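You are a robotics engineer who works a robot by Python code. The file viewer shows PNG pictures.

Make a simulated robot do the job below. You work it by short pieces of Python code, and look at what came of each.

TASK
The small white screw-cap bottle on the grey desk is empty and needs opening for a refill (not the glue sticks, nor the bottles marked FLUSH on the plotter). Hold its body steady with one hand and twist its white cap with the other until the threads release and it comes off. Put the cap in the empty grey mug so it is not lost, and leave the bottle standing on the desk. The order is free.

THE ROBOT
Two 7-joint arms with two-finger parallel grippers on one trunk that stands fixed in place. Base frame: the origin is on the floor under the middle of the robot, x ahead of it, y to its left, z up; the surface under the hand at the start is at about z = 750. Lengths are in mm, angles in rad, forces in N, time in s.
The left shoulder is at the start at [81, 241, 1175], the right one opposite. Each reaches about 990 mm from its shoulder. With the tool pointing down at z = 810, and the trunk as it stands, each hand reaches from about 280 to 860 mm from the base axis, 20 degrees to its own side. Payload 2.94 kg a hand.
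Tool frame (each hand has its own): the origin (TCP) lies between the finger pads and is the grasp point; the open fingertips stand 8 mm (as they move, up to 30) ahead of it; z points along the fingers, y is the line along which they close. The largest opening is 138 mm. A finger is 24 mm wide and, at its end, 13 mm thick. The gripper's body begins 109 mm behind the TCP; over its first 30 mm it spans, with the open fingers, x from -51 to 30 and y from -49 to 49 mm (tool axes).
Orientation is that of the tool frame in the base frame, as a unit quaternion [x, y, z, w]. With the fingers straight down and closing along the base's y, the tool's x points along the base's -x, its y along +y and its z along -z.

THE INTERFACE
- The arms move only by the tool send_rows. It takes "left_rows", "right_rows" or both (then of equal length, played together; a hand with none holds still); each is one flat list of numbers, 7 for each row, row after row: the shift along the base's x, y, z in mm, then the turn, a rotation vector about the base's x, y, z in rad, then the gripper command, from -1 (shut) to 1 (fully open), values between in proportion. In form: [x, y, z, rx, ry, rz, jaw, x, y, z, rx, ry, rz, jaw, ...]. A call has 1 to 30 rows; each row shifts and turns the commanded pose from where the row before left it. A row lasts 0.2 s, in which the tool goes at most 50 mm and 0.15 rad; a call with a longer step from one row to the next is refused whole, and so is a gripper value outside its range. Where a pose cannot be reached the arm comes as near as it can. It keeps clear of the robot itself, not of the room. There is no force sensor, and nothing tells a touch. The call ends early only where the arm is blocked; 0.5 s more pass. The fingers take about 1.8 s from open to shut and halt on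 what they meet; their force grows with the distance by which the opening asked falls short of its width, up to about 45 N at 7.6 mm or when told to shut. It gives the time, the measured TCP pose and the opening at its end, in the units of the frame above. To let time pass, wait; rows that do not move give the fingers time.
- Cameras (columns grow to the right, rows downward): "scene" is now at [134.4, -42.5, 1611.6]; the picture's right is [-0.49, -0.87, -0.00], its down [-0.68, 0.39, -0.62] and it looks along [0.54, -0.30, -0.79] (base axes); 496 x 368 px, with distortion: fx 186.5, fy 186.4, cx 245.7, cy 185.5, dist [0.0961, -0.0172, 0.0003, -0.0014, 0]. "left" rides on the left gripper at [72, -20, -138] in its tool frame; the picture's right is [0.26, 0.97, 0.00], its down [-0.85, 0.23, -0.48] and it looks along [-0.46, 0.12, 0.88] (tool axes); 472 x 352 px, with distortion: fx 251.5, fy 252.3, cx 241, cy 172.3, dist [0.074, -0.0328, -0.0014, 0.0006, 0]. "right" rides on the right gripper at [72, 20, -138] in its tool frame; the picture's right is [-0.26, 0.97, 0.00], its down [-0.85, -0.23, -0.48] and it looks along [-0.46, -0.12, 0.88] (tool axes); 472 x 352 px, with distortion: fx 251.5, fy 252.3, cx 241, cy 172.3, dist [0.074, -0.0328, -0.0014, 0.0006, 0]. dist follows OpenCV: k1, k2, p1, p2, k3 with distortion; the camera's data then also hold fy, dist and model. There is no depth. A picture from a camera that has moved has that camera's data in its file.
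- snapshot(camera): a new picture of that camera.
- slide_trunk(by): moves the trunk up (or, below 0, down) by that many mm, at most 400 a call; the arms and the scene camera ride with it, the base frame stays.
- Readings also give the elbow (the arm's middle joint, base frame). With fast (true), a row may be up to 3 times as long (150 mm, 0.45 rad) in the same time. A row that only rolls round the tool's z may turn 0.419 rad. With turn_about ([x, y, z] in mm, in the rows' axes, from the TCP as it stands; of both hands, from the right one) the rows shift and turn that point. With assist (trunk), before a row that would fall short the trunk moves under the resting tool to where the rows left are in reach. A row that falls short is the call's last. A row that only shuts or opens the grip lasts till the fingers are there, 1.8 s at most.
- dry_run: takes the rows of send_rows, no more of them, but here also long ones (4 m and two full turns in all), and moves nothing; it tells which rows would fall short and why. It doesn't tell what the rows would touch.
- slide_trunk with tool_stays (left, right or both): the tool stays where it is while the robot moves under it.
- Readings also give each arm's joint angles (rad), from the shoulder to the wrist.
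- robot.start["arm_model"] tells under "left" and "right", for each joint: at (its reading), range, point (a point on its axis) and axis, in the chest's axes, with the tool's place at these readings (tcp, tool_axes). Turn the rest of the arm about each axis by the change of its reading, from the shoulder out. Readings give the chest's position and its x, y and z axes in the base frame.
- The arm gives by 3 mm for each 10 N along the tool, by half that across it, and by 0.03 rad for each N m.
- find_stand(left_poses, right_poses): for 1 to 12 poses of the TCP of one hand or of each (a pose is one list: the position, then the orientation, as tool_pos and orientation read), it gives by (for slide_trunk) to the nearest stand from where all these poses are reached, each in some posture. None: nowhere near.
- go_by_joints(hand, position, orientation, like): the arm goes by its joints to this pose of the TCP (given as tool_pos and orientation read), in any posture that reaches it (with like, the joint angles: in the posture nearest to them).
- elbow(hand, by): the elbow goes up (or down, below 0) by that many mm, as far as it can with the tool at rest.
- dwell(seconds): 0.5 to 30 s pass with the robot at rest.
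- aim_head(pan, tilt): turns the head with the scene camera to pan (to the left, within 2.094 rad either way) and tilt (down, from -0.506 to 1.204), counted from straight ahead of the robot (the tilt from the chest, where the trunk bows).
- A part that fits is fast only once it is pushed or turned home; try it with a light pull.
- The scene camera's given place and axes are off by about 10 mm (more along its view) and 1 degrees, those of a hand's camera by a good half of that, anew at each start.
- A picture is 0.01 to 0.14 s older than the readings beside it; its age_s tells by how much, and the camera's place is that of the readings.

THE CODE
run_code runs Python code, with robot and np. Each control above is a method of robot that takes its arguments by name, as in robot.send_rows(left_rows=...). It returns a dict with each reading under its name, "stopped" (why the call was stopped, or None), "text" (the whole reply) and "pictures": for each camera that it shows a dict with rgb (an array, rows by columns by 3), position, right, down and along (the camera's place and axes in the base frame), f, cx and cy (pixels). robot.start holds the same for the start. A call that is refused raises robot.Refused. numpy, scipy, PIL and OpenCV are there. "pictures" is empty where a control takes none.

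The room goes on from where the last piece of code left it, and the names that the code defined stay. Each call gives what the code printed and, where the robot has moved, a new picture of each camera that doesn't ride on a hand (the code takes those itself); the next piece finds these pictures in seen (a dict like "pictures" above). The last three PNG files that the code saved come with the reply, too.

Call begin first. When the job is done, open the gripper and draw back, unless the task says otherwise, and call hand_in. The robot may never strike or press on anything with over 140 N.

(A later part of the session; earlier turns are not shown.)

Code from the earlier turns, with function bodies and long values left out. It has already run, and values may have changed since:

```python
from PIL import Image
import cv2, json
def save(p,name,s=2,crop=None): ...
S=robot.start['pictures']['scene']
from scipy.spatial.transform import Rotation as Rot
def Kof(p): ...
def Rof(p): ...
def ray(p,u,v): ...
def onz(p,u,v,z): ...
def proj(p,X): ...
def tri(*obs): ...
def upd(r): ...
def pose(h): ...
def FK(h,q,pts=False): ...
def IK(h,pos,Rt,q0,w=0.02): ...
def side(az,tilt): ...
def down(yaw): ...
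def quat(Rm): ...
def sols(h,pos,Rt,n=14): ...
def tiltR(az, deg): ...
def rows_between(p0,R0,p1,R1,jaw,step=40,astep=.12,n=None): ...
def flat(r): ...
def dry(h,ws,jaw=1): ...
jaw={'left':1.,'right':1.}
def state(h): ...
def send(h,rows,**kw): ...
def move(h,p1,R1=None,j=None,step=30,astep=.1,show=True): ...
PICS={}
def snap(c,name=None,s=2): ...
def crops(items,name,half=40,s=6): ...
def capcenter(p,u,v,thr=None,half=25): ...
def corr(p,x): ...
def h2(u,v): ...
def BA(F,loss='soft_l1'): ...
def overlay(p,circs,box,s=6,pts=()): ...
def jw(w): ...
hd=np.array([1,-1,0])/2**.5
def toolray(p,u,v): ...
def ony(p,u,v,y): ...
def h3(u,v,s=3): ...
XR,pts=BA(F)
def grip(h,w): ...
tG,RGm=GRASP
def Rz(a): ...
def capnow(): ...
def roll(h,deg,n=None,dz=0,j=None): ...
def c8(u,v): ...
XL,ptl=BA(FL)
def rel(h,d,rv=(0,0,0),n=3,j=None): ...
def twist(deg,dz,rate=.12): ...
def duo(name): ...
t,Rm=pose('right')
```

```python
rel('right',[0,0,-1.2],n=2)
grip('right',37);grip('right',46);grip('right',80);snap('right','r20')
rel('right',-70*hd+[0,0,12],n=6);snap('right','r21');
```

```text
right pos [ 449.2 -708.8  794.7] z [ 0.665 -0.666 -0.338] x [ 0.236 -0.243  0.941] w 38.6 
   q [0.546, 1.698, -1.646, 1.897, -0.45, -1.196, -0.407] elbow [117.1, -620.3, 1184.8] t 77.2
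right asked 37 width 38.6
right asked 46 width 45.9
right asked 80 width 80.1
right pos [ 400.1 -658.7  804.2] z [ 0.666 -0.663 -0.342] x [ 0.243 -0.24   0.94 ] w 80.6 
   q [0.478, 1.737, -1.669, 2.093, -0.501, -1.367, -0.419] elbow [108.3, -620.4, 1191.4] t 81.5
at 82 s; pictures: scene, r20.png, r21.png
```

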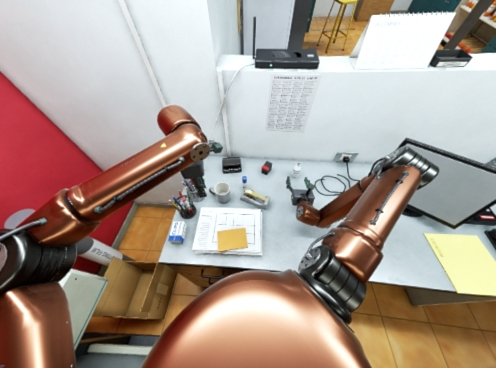

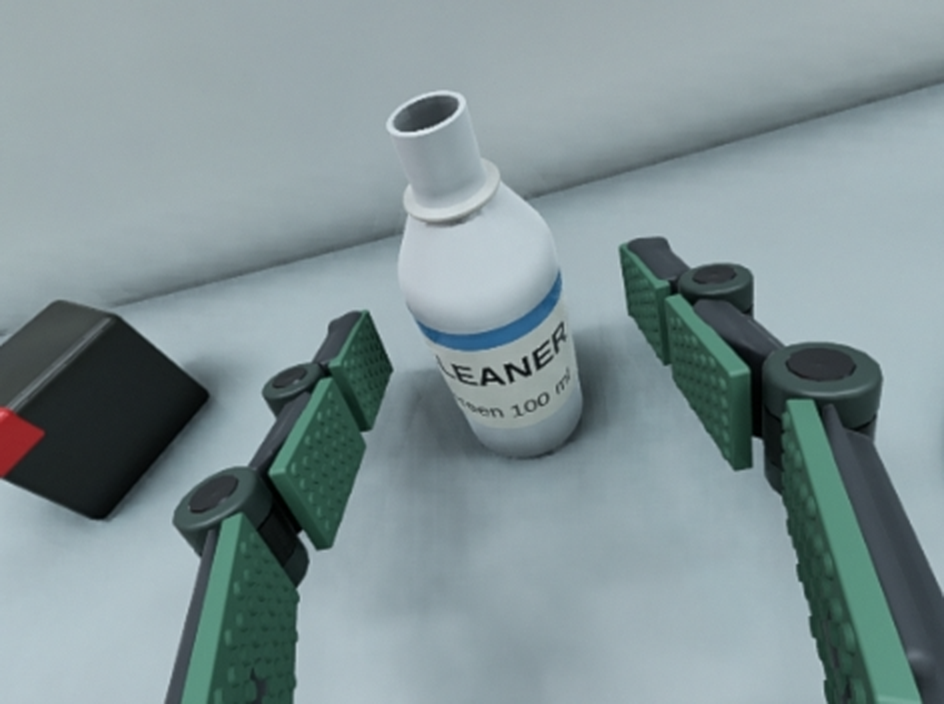

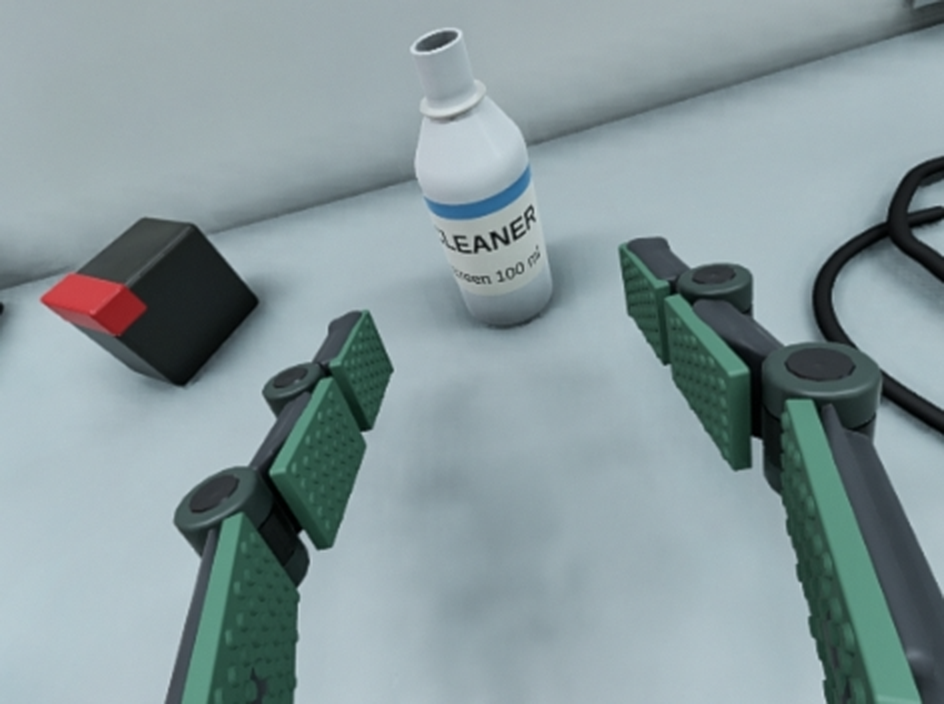

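```python
move('right',[400,-650,930],side(-45,20),step=25)
dry('right',[([440,-570,930],side(0,20)),([480,-480,925],side(40,15))],jaw['right'])
move('right',[440,-570,930],side(0,20),step=25,astep=.08)
move('right',[480,-480,925],side(40,15),j=1,step=25,astep=.08)
upd(robot.aim_head(pan=-0.5,tilt=0.95))
snap('right','r22',3);
```

```text
right pos [ 398.9 -649.8  929.2] z [ 0.666 -0.663 -0.342] x [ 0.243 -0.24   0.94 ] w 80.6 
   q [0.522, 2.066, -1.578, 2.361, -0.414, -1.26, -0.501] elbow [60.5, -594.0, 1305.8] t 83.4
every row is in reach
right pos [ 441.  -570.7  930.6] z [ 0.938 -0.    -0.345] x [ 0.345 -0.007  0.938] w 80.6 
   q [0.567, 2.164, -1.564, 2.047, -1.482, -0.759, 0.108] elbow [39.6, -581.1, 1332.9] t 85.9
right pos [ 478.9 -478.2  926.5] z [ 0.742  0.62  -0.256] x [0.192 0.17  0.967] w 138.0 
   q [0.572, 1.965, -1.269, 1.761, -2.405, -0.88, 0.728] elbow [86.4, -602.4, 1273.8] t 88.3
at 89 s; pictures: scene, r22.png
```

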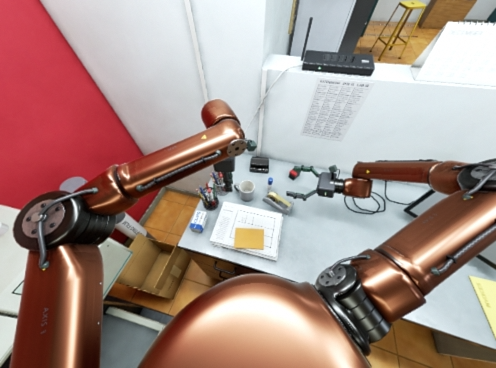

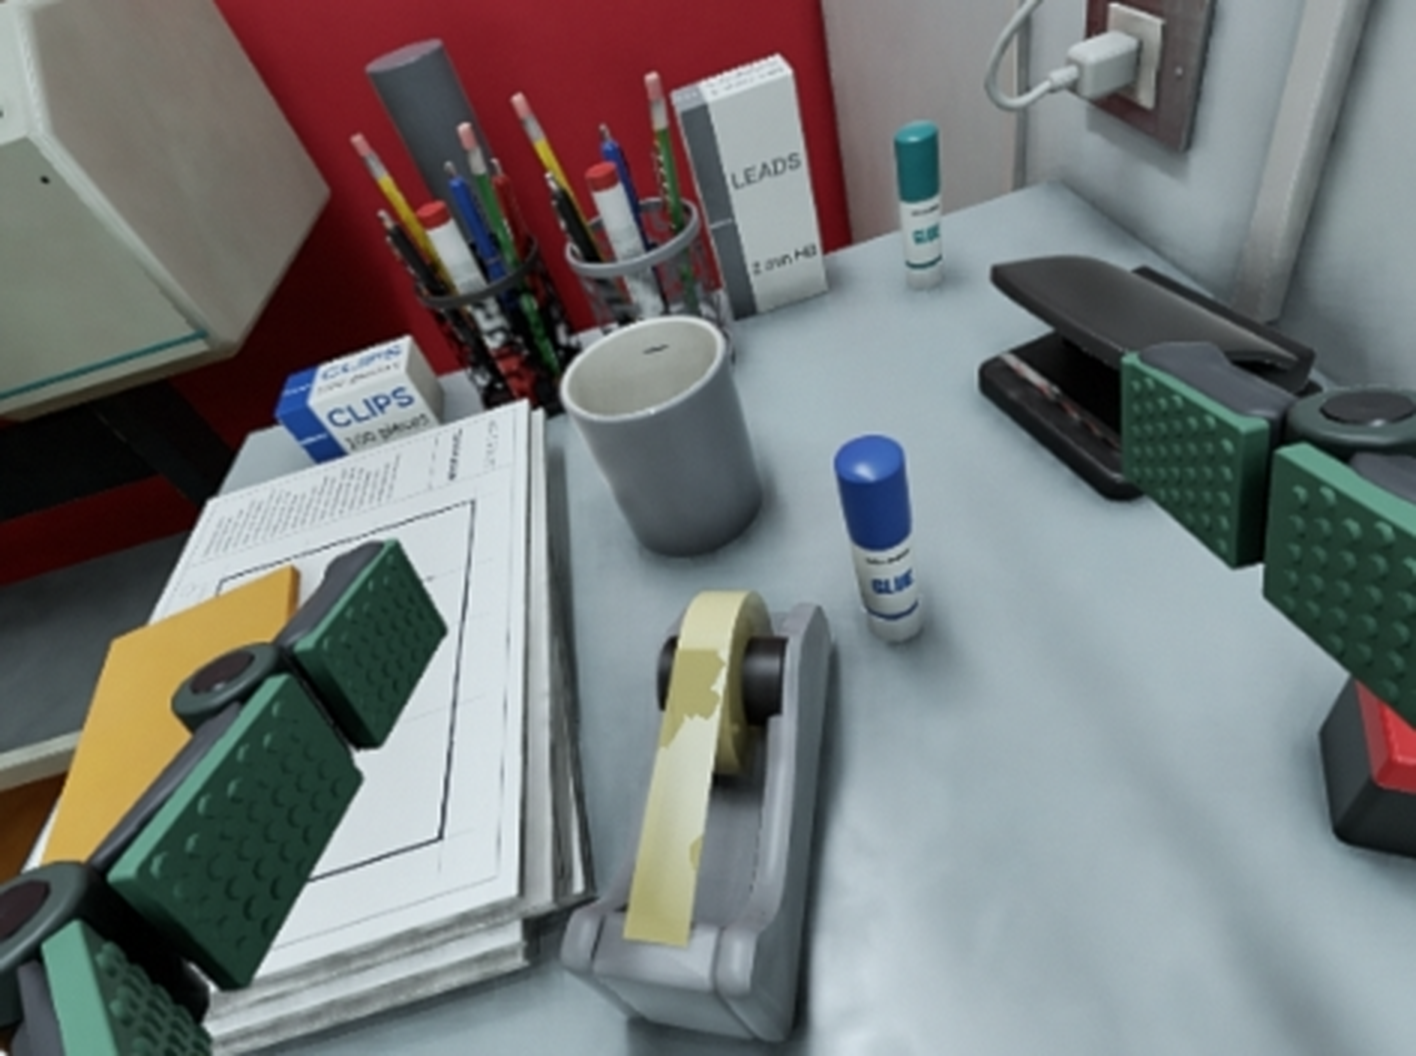

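```python
cr=lambda k:corr(PICS[k],XR);cl=lambda k:corr(PICS[k],XL)
M,res=tri((cr('r22'),*h3(644,368)),(cr('r1'),*h2(518,551)),(cl('l2'),*h2(257,301)),(cl('l4'),*h2(755,151)),(cl('l0'),50+285/6-.5,60+318/6-.5));print(M,res)
ims=[]
for p_,(u,v) in((cr('r22'),(215,135)),(cr('r16'),(328,140)),(cl('l4'),(372,72)),(cl('l2'),(133,146))):
    ims.append(overlay(p_,[(M,40),([M[0],M[1],749],38)],(u-55,v-55,u+55,v+55),4,[M]))
Image.fromarray(np.hstack(ims)).save('a.png')
for nm,ob in dict(green=[(cr('r22'),*h3(653,74)),(cr('r16'),*h2(585,5)),(cl('l3'),*h2(770,480))],yellow=[(cr('r22'),*h3(519,96)),(cr('r16'),*h2(434,36)),(cl('l3'),*h2(848,353))]).items(): print(nm,tri(*ob))
for tl in(0,4,8,12):
  for yaw in(-45,):
    RM=tiltR(-50,tl)@down(yaw);print(tl,end=' ')
    dry('left',[([508,-183,1050],down(0)),(M+[0,0,120]-0*RM[:,2],RM),(M+[0,0,40],RM),(M+[0,0,-20],RM)],-1)
```

```text
[ 603.04  -310.924  842.35 ] [2.2, 1.1, 1.7, 3.7, 1.0]
green (array([ 718.153, -254.665,  923.389]), [1.6, 2.6, 1.3])
yellow (array([ 702.943, -167.627,  923.447]), [1.5, 1.8, 1.4])
0 left hand would fall short: row 2, 3, 4 (row 2: the arm is stretched; short by 30.0 mm and 0.14 rad; the last pose is in reach with the trunk moved by -150.0 mm; with assist the robot looks for a place from which the rows are in reach)
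4 left hand would fall short: row 2, 3, 4 (row 2: the arm is stretched; short by 9.0 mm and 0.035 rad; the last pose is in reach with the trunk moved by -50.0 mm; with assist the robot looks for a place from which the rows are in reach)
8 every row is in reach
12 every row is in reach
at 89 s; pictures: scene, a.png
```

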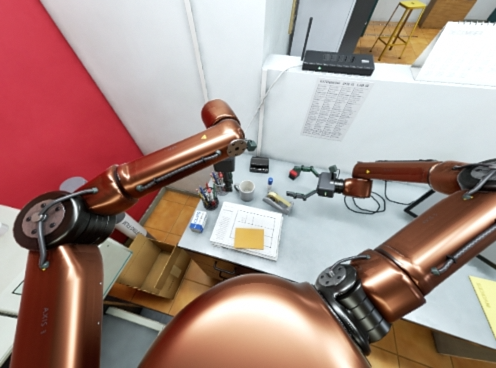

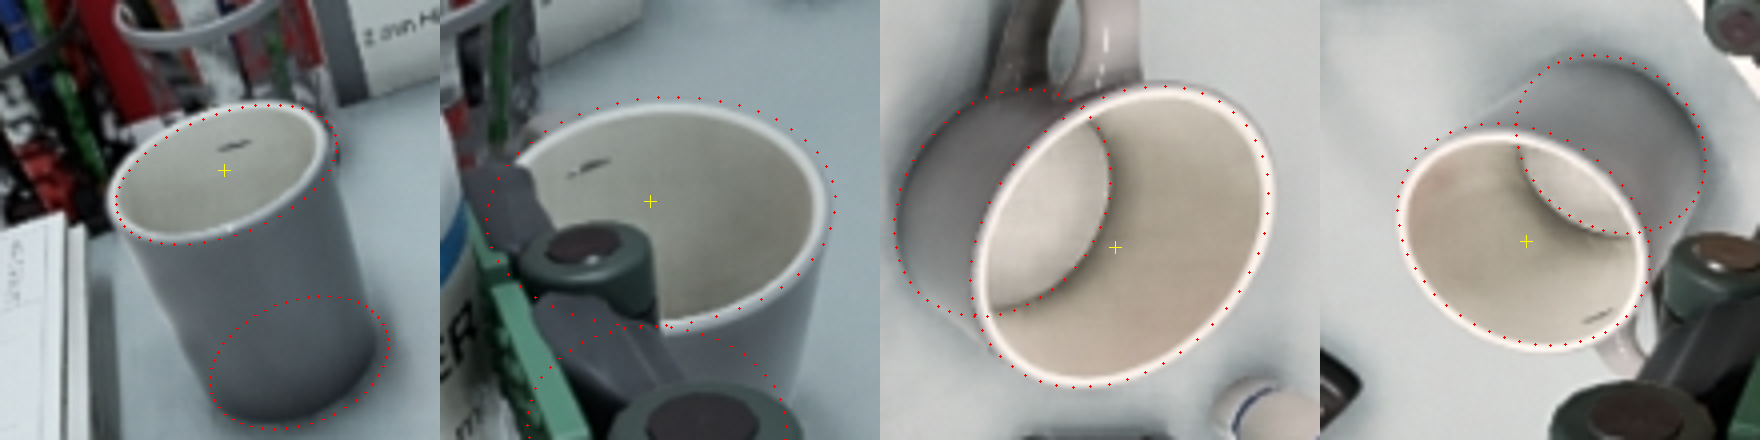

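```python
RM=tiltR(-50,10)@down(-50)
def tcp_for(depth): # fingertips this far under the rim; finger axis through the mug centre about 10 mm above the tips
    return np.array([M[0],M[1],M[2]-depth+10])-20*RM[:,2]
move('left',[520,-200,1040],down(-50),astep=.13)
move('left',tcp_for(-90),RM,step=20,astep=.04)
move('left',tcp_for(-25),RM,step=14);print(tcp_for(-25))
snap('left','l10',3);snap('right','r23',3);
```

```text
left pos [ 519.6 -200.8 1039.8] z [ 0.004  0.005 -1.   ] x [-0.645  0.764  0.001] w 21.6 
   q [1.836, 0.195, -1.089, 1.426, 1.667, -1.754, 0.752] elbow [436.6, 145.4, 1233.7] t 93.0
left pos [ 599.5 -305.5  962.2] z [ 0.109 -0.134 -0.985] x [-0.635  0.753 -0.173] w 21.6 
   q [1.843, -0.112, -1.18, 0.866, 1.484, -1.471, 0.469] elbow [399.8, 41.5, 1191.9] t 95.3
left pos [ 602.3 -310.5  896.8] z [ 0.111 -0.133 -0.985] x [-0.633  0.754 -0.174] w 21.6 
   q [1.751, -0.161, -1.23, 0.833, 1.417, -1.395, 0.459] elbow [396.9, 38.5, 1155.1] t 96.8
[ 600.808 -308.263  897.046]
at 97 s; pictures: scene, l10.png, r23.png
```

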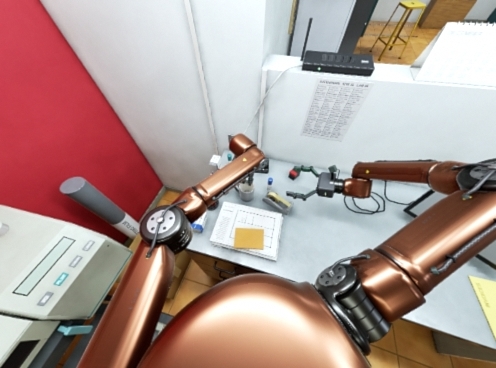

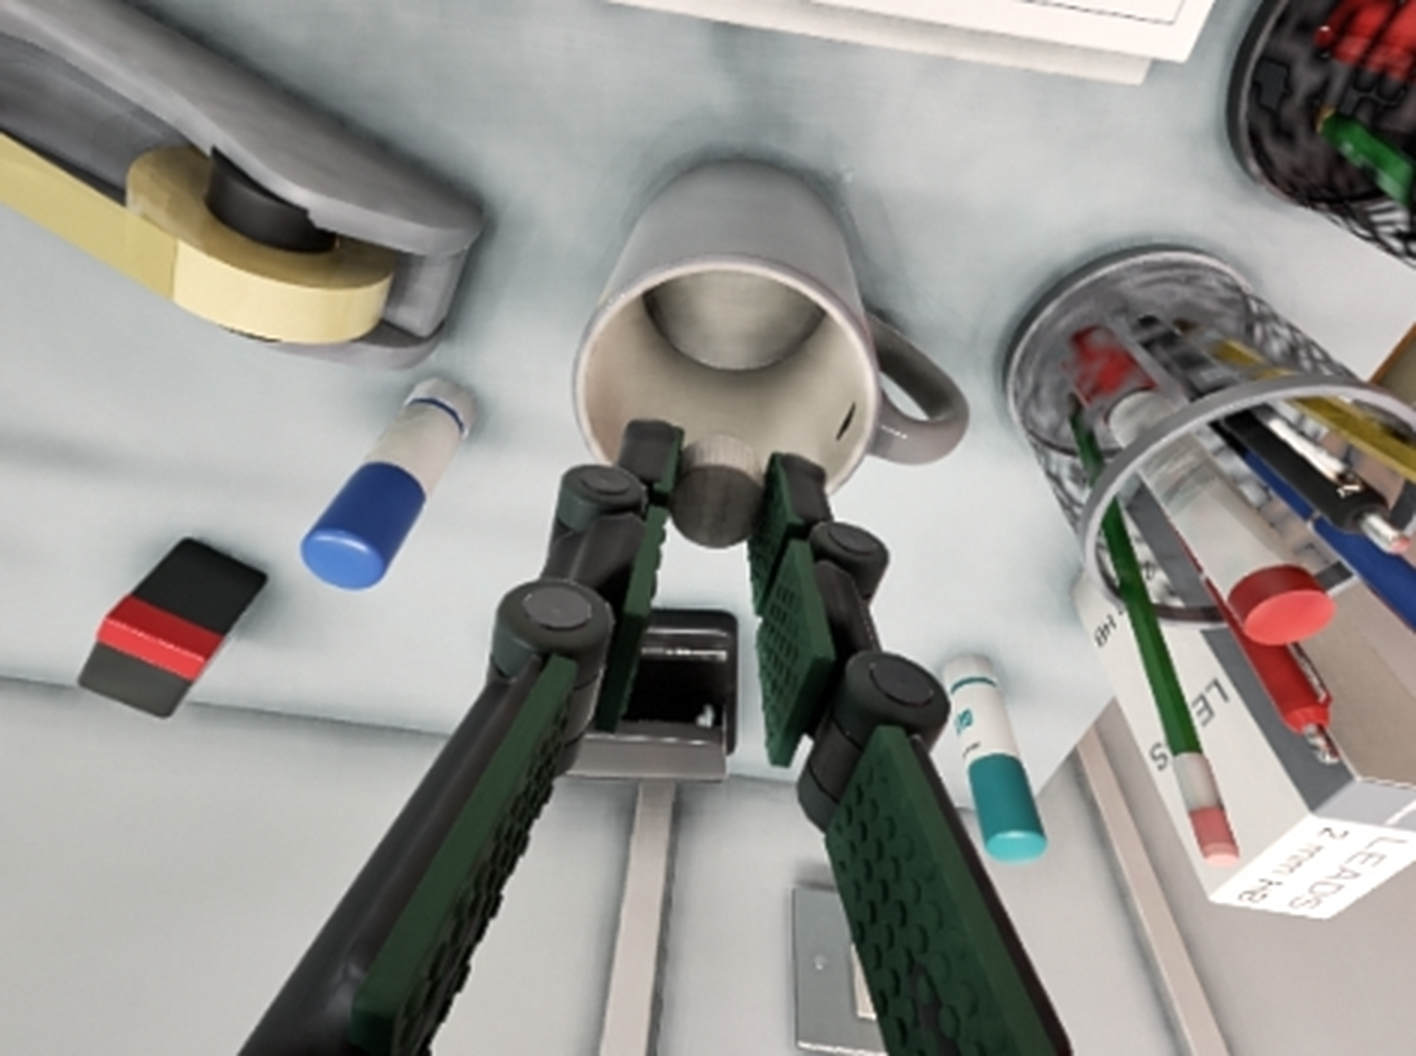

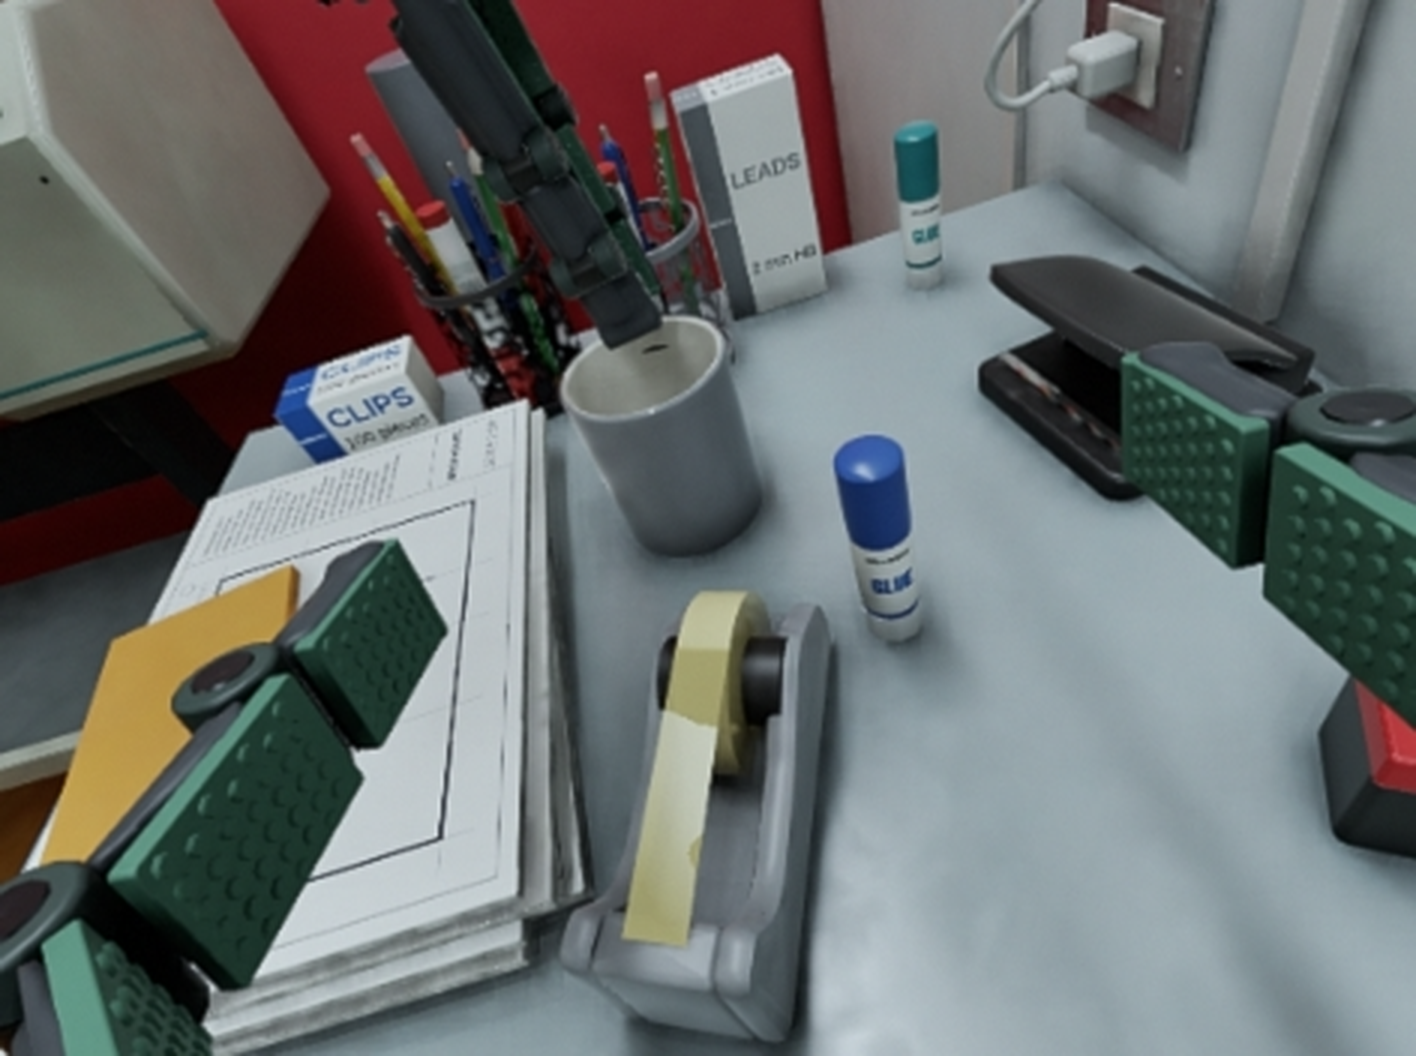

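```python
print(onz(cl('l10'),*h3(727,388),842))
move('left',tcp_for(0),RM,step=9)
move('left',tcp_for(20),RM,step=6);print(tcp_for(20))
a=snap('right');b=snap('left');PICS['l11']=b
Image.fromarray(np.hstack([np.array(Image.fromarray(a['rgb']).crop((150,50,280,200)).resize((780,900),Image.BICUBIC)),np.array(Image.fromarray(b['rgb']).crop((170,85,310,235)).resize((840,900),Image.BICUBIC))])).save('a.png')
```

```text
[ 597.926 -307.044  842.   ]
left pos [ 600.7 -307.5  872.2] z [ 0.111 -0.133 -0.985] x [-0.633  0.754 -0.174] w 21.6 
   q [1.717, -0.162, -1.274, 0.84, 1.414, -1.356, 0.466] elbow [393.2, 43.3, 1140.9] t 97.9
left pos [ 602.1 -308.4  852.5] z [ 0.112 -0.138 -0.984] x [-0.633  0.754 -0.177] w 21.6 
   q [1.689, -0.18, -1.288, 0.817, 1.396, -1.332, 0.456] elbow [388.7, 36.2, 1132.0] t 99.3
[ 600.808 -308.263  852.046]
at 99 s; pictures: scene, a.png
```

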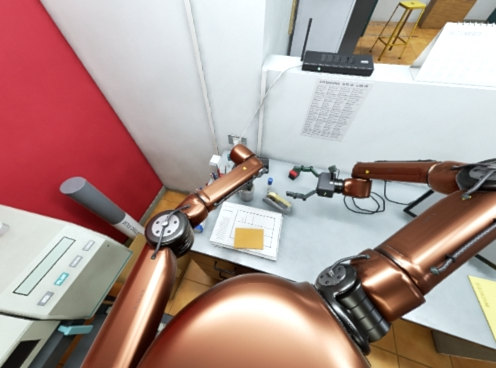

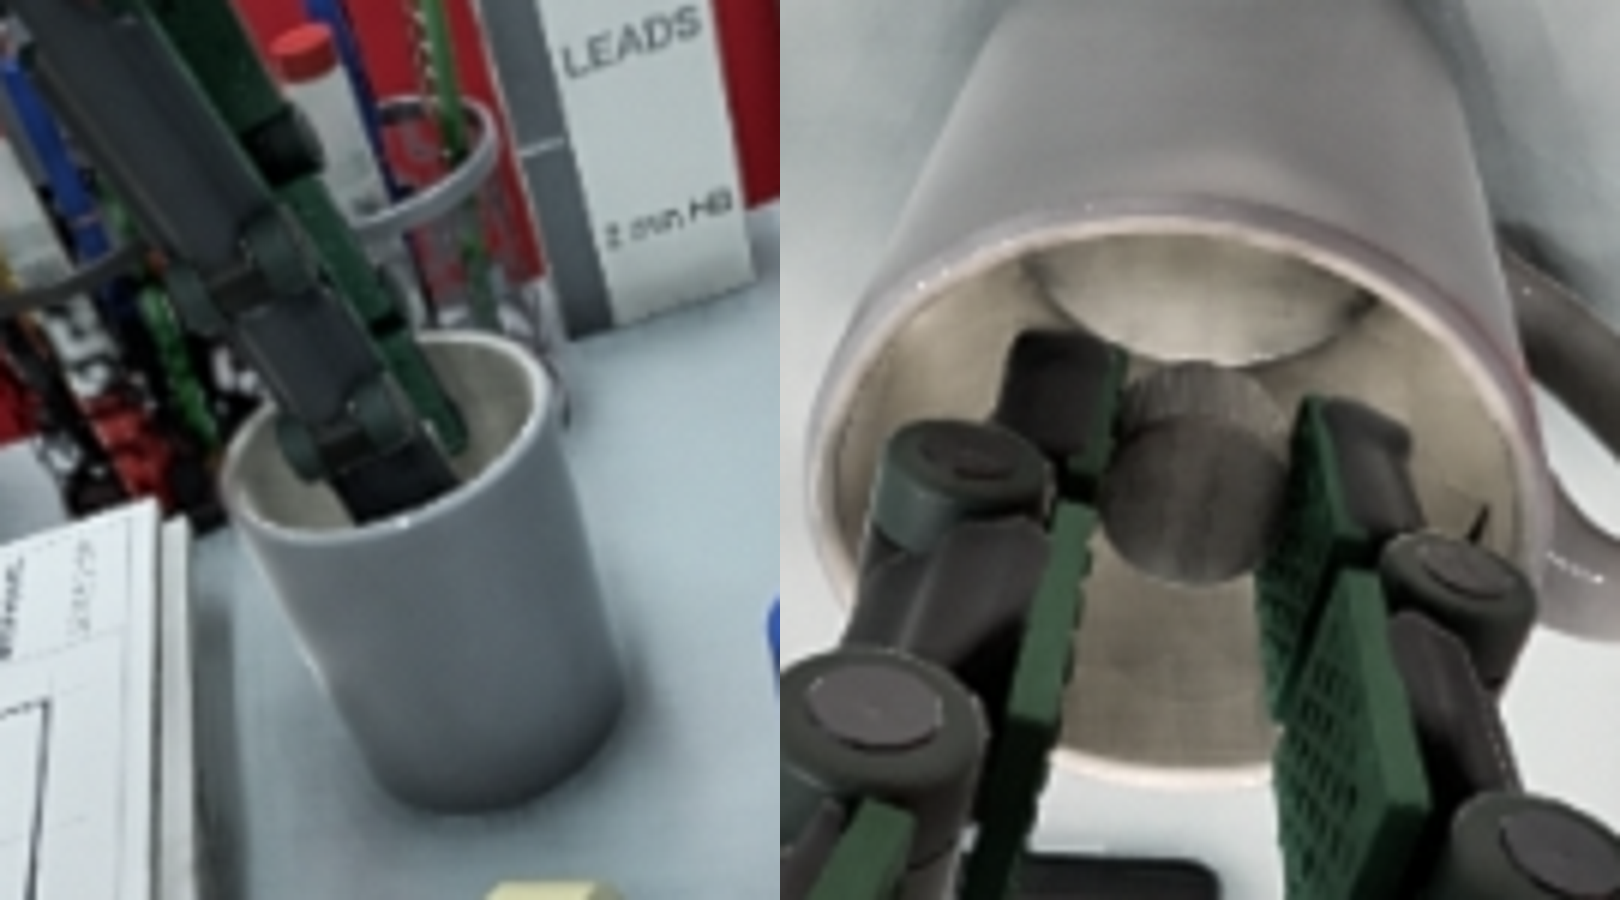

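```python
grip('left',29);send('left',[[0]*6+[jaw['left']]]*3)
snap('left','l12',2)
rel('left',[-3,4,45],n=5)
rel('left',[-4,5,50],n=3)
snap('left','l13',3);snap('right','r24',2);
```

```text
left asked 29 width 29.1
left pos [ 596.8 -304.4  896.4] z [ 0.111 -0.133 -0.985] x [-0.633  0.754 -0.174] w 29.3 
   q [1.733, -0.129, -1.237, 0.901, 1.408, -1.398, 0.494] elbow [403.0, 48.0, 1148.9] t 102.3
left pos [ 594.  -298.7  947. ] z [ 0.11  -0.135 -0.985] x [-0.632  0.755 -0.175] w 29.3 
   q [1.798, -0.07, -1.201, 0.976, 1.459, -1.457, 0.525] elbow [406.7, 57.6, 1180.6] t 103.5
at 103 s; pictures: scene, l12.png, l13.png, r24.png
```

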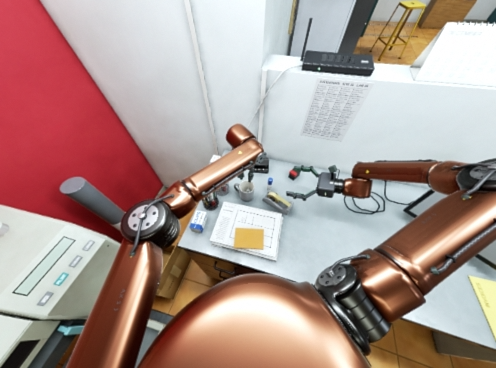

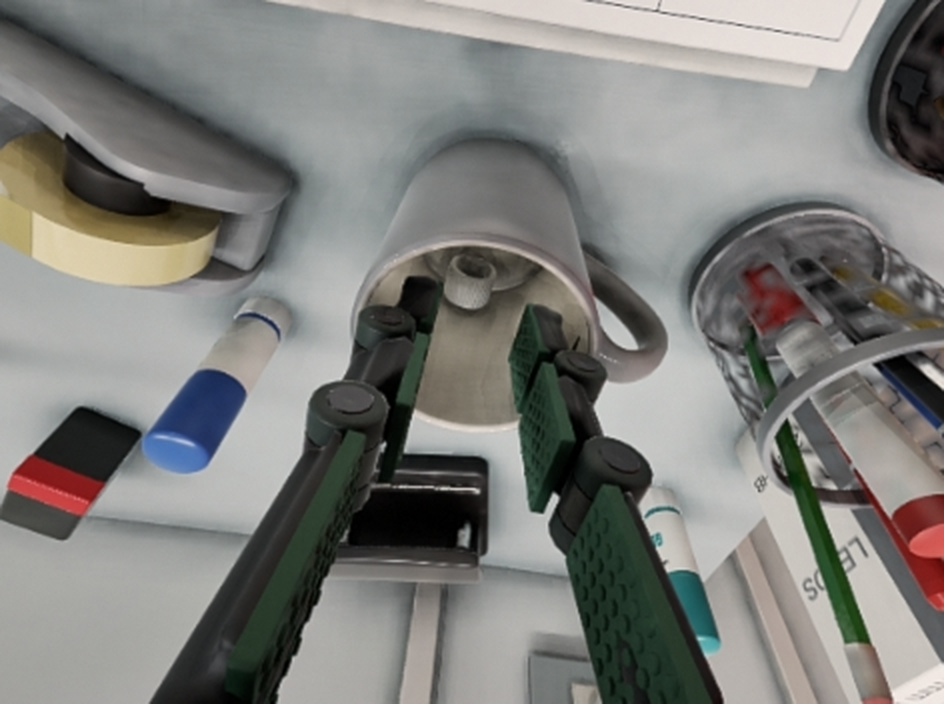

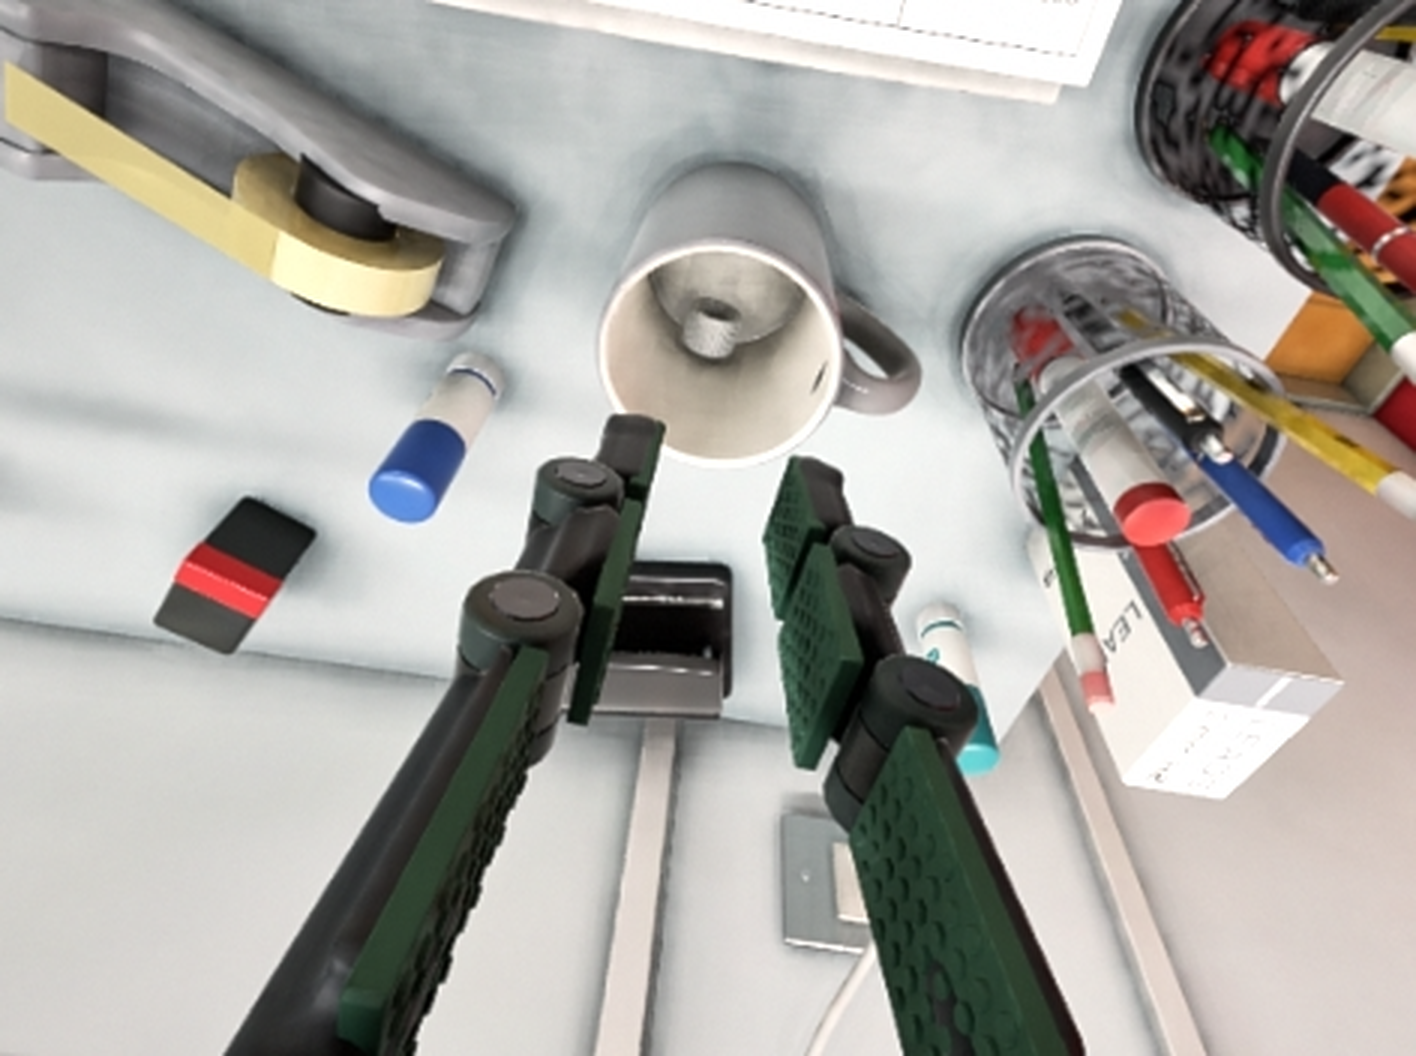

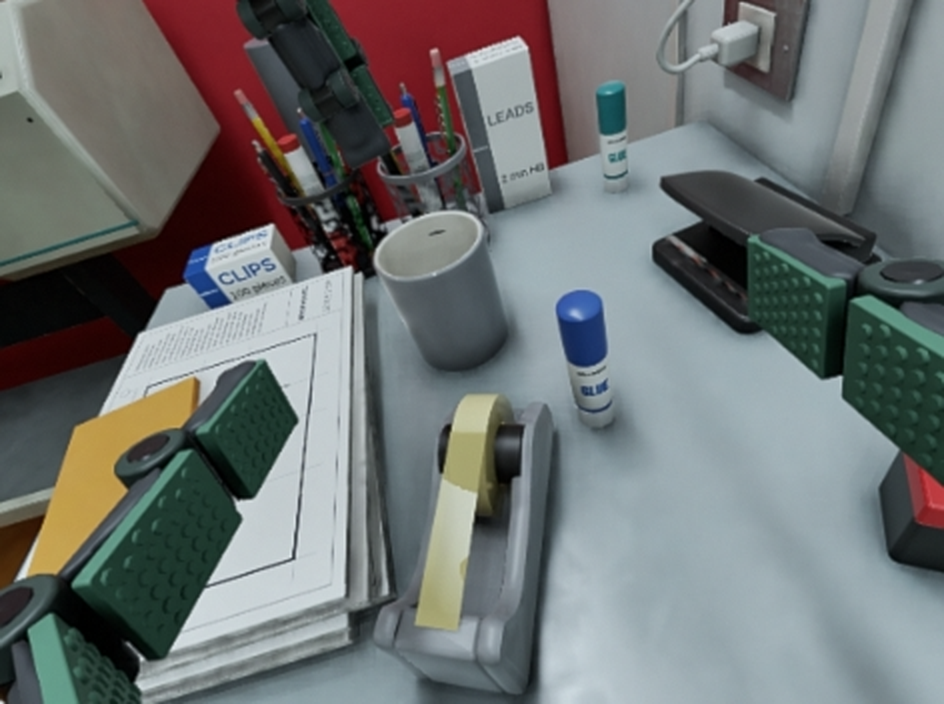

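```python
move('left',[570,-265,1020],tiltR(-50,6)@down(-50),step=25)
move('left',[500,-120,1090],down(-20),j=1,step=30)
move('right',[450,-530,1010],side(10,25),step=25,astep=.08)
move('right',[420,-620,1000],side(-40,35),step=25,astep=.08)
upd(robot.aim_head(pan=-0.517,tilt=0.906));upd(robot.dwell(seconds=1.5))
snap('right','r25',2);snap('left','l14',2);Sf=snap('scene')
Image.fromarray(np.hstack([np.array(Image.fromarray(x['rgb']).crop((165,140,405,290)).resize((840,525),Image.LANCZOS)) for x in(S,Sf)])).save('cmp.png')
```

```text
left pos [ 570.6 -264.9 1021.1] z [ 0.07  -0.077 -0.995] x [-0.641  0.76  -0.104] w 29.3 
   q [1.88, 0.035, -1.131, 1.107, 1.566, -1.621, 0.585] elbow [420.5, 83.2, 1225.1] t 104.9
left pos [ 498.7 -121.6 1089.2] z [-0.001 -0.004 -1.   ] x [-0.939  0.343 -0.001] w 137.9 
   q [1.876, 0.442, -1.079, 1.682, 1.833, -1.749, 1.335] elbow [443.4, 223.3, 1274.4] t 106.8
right pos [ 450.  -529.7 1012.2] z [ 0.892  0.153 -0.425] x [0.419 0.073 0.905] w 137.9 
   q [0.661, 2.389, -1.33, 2.114, -1.951, -0.466, 0.654] elbow [3.4, -532.5, 1390.4] t 108.8
right pos [ 419.2 -619.6  998.1] z [ 0.631 -0.52  -0.575] x [ 0.442 -0.368  0.818] w 137.9 
   q [0.227, 2.505, -1.117, 2.431, -0.169, -0.684, -0.414] elbow [59.6, -496.2, 1435.3] t 111.8
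at 114 s; pictures: scene, r25.png, l14.png, cmp.png
```

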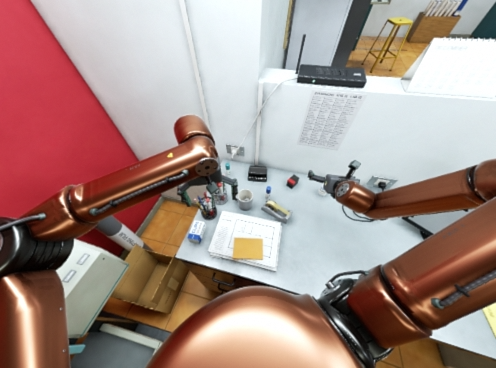

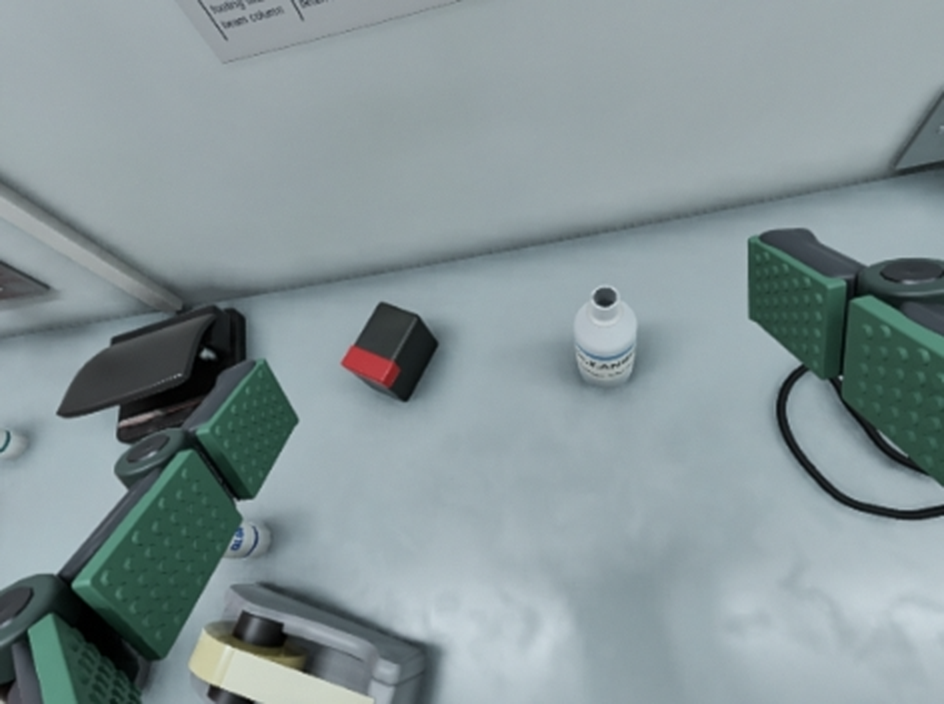

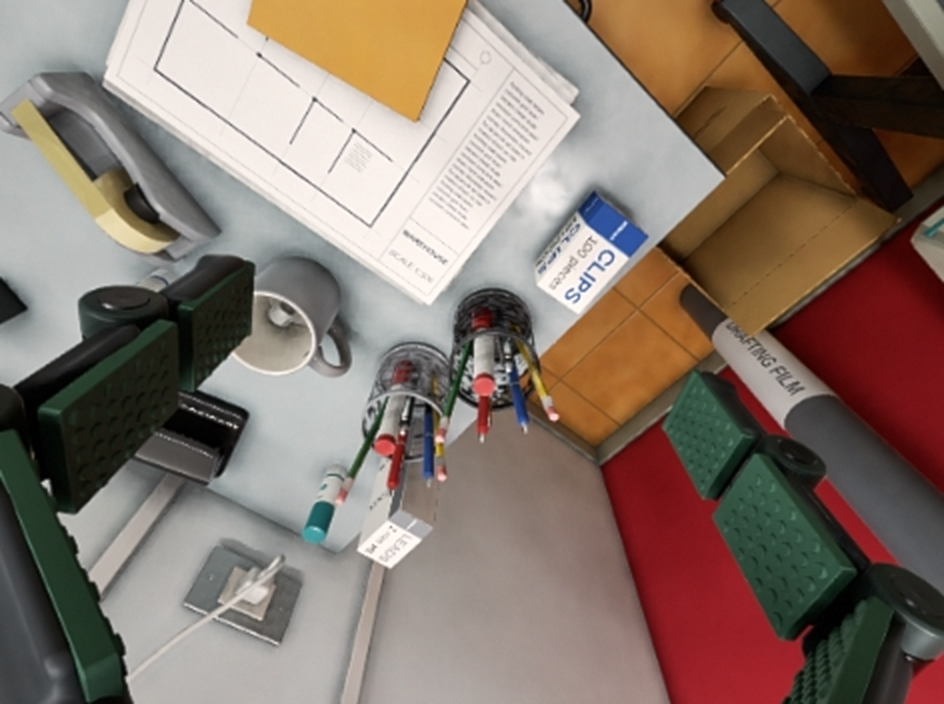

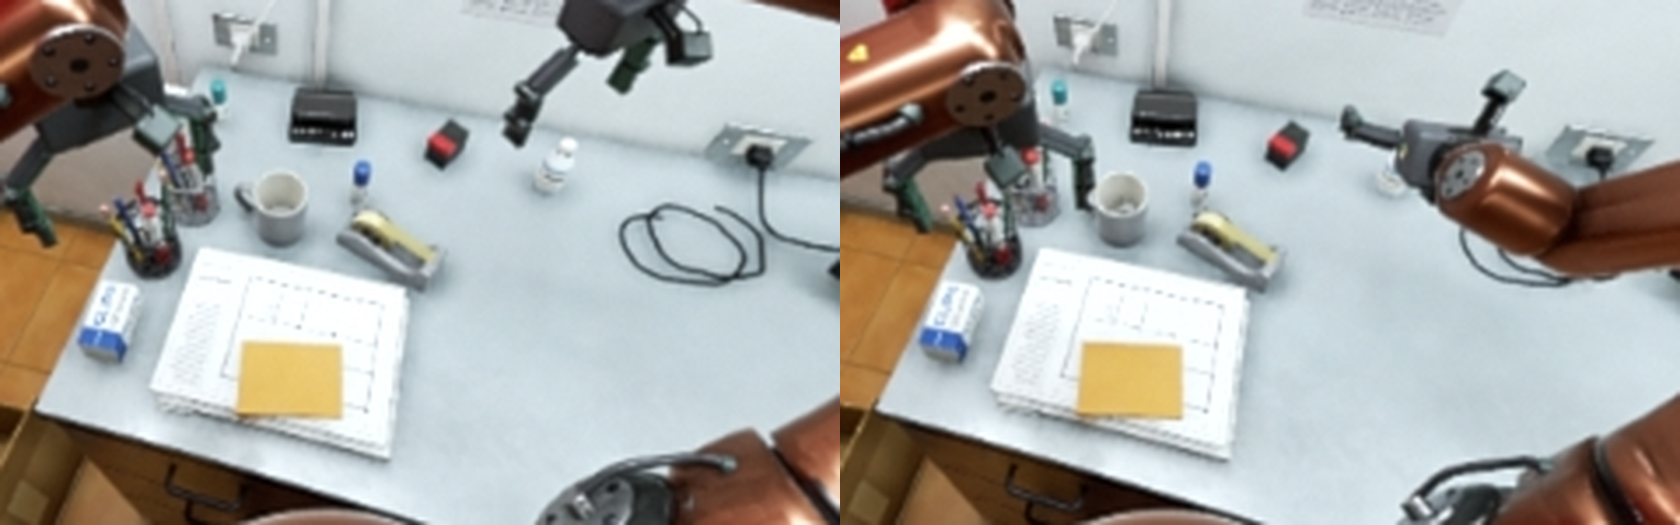

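Request:
hand_in()

```text
Handed in.
```

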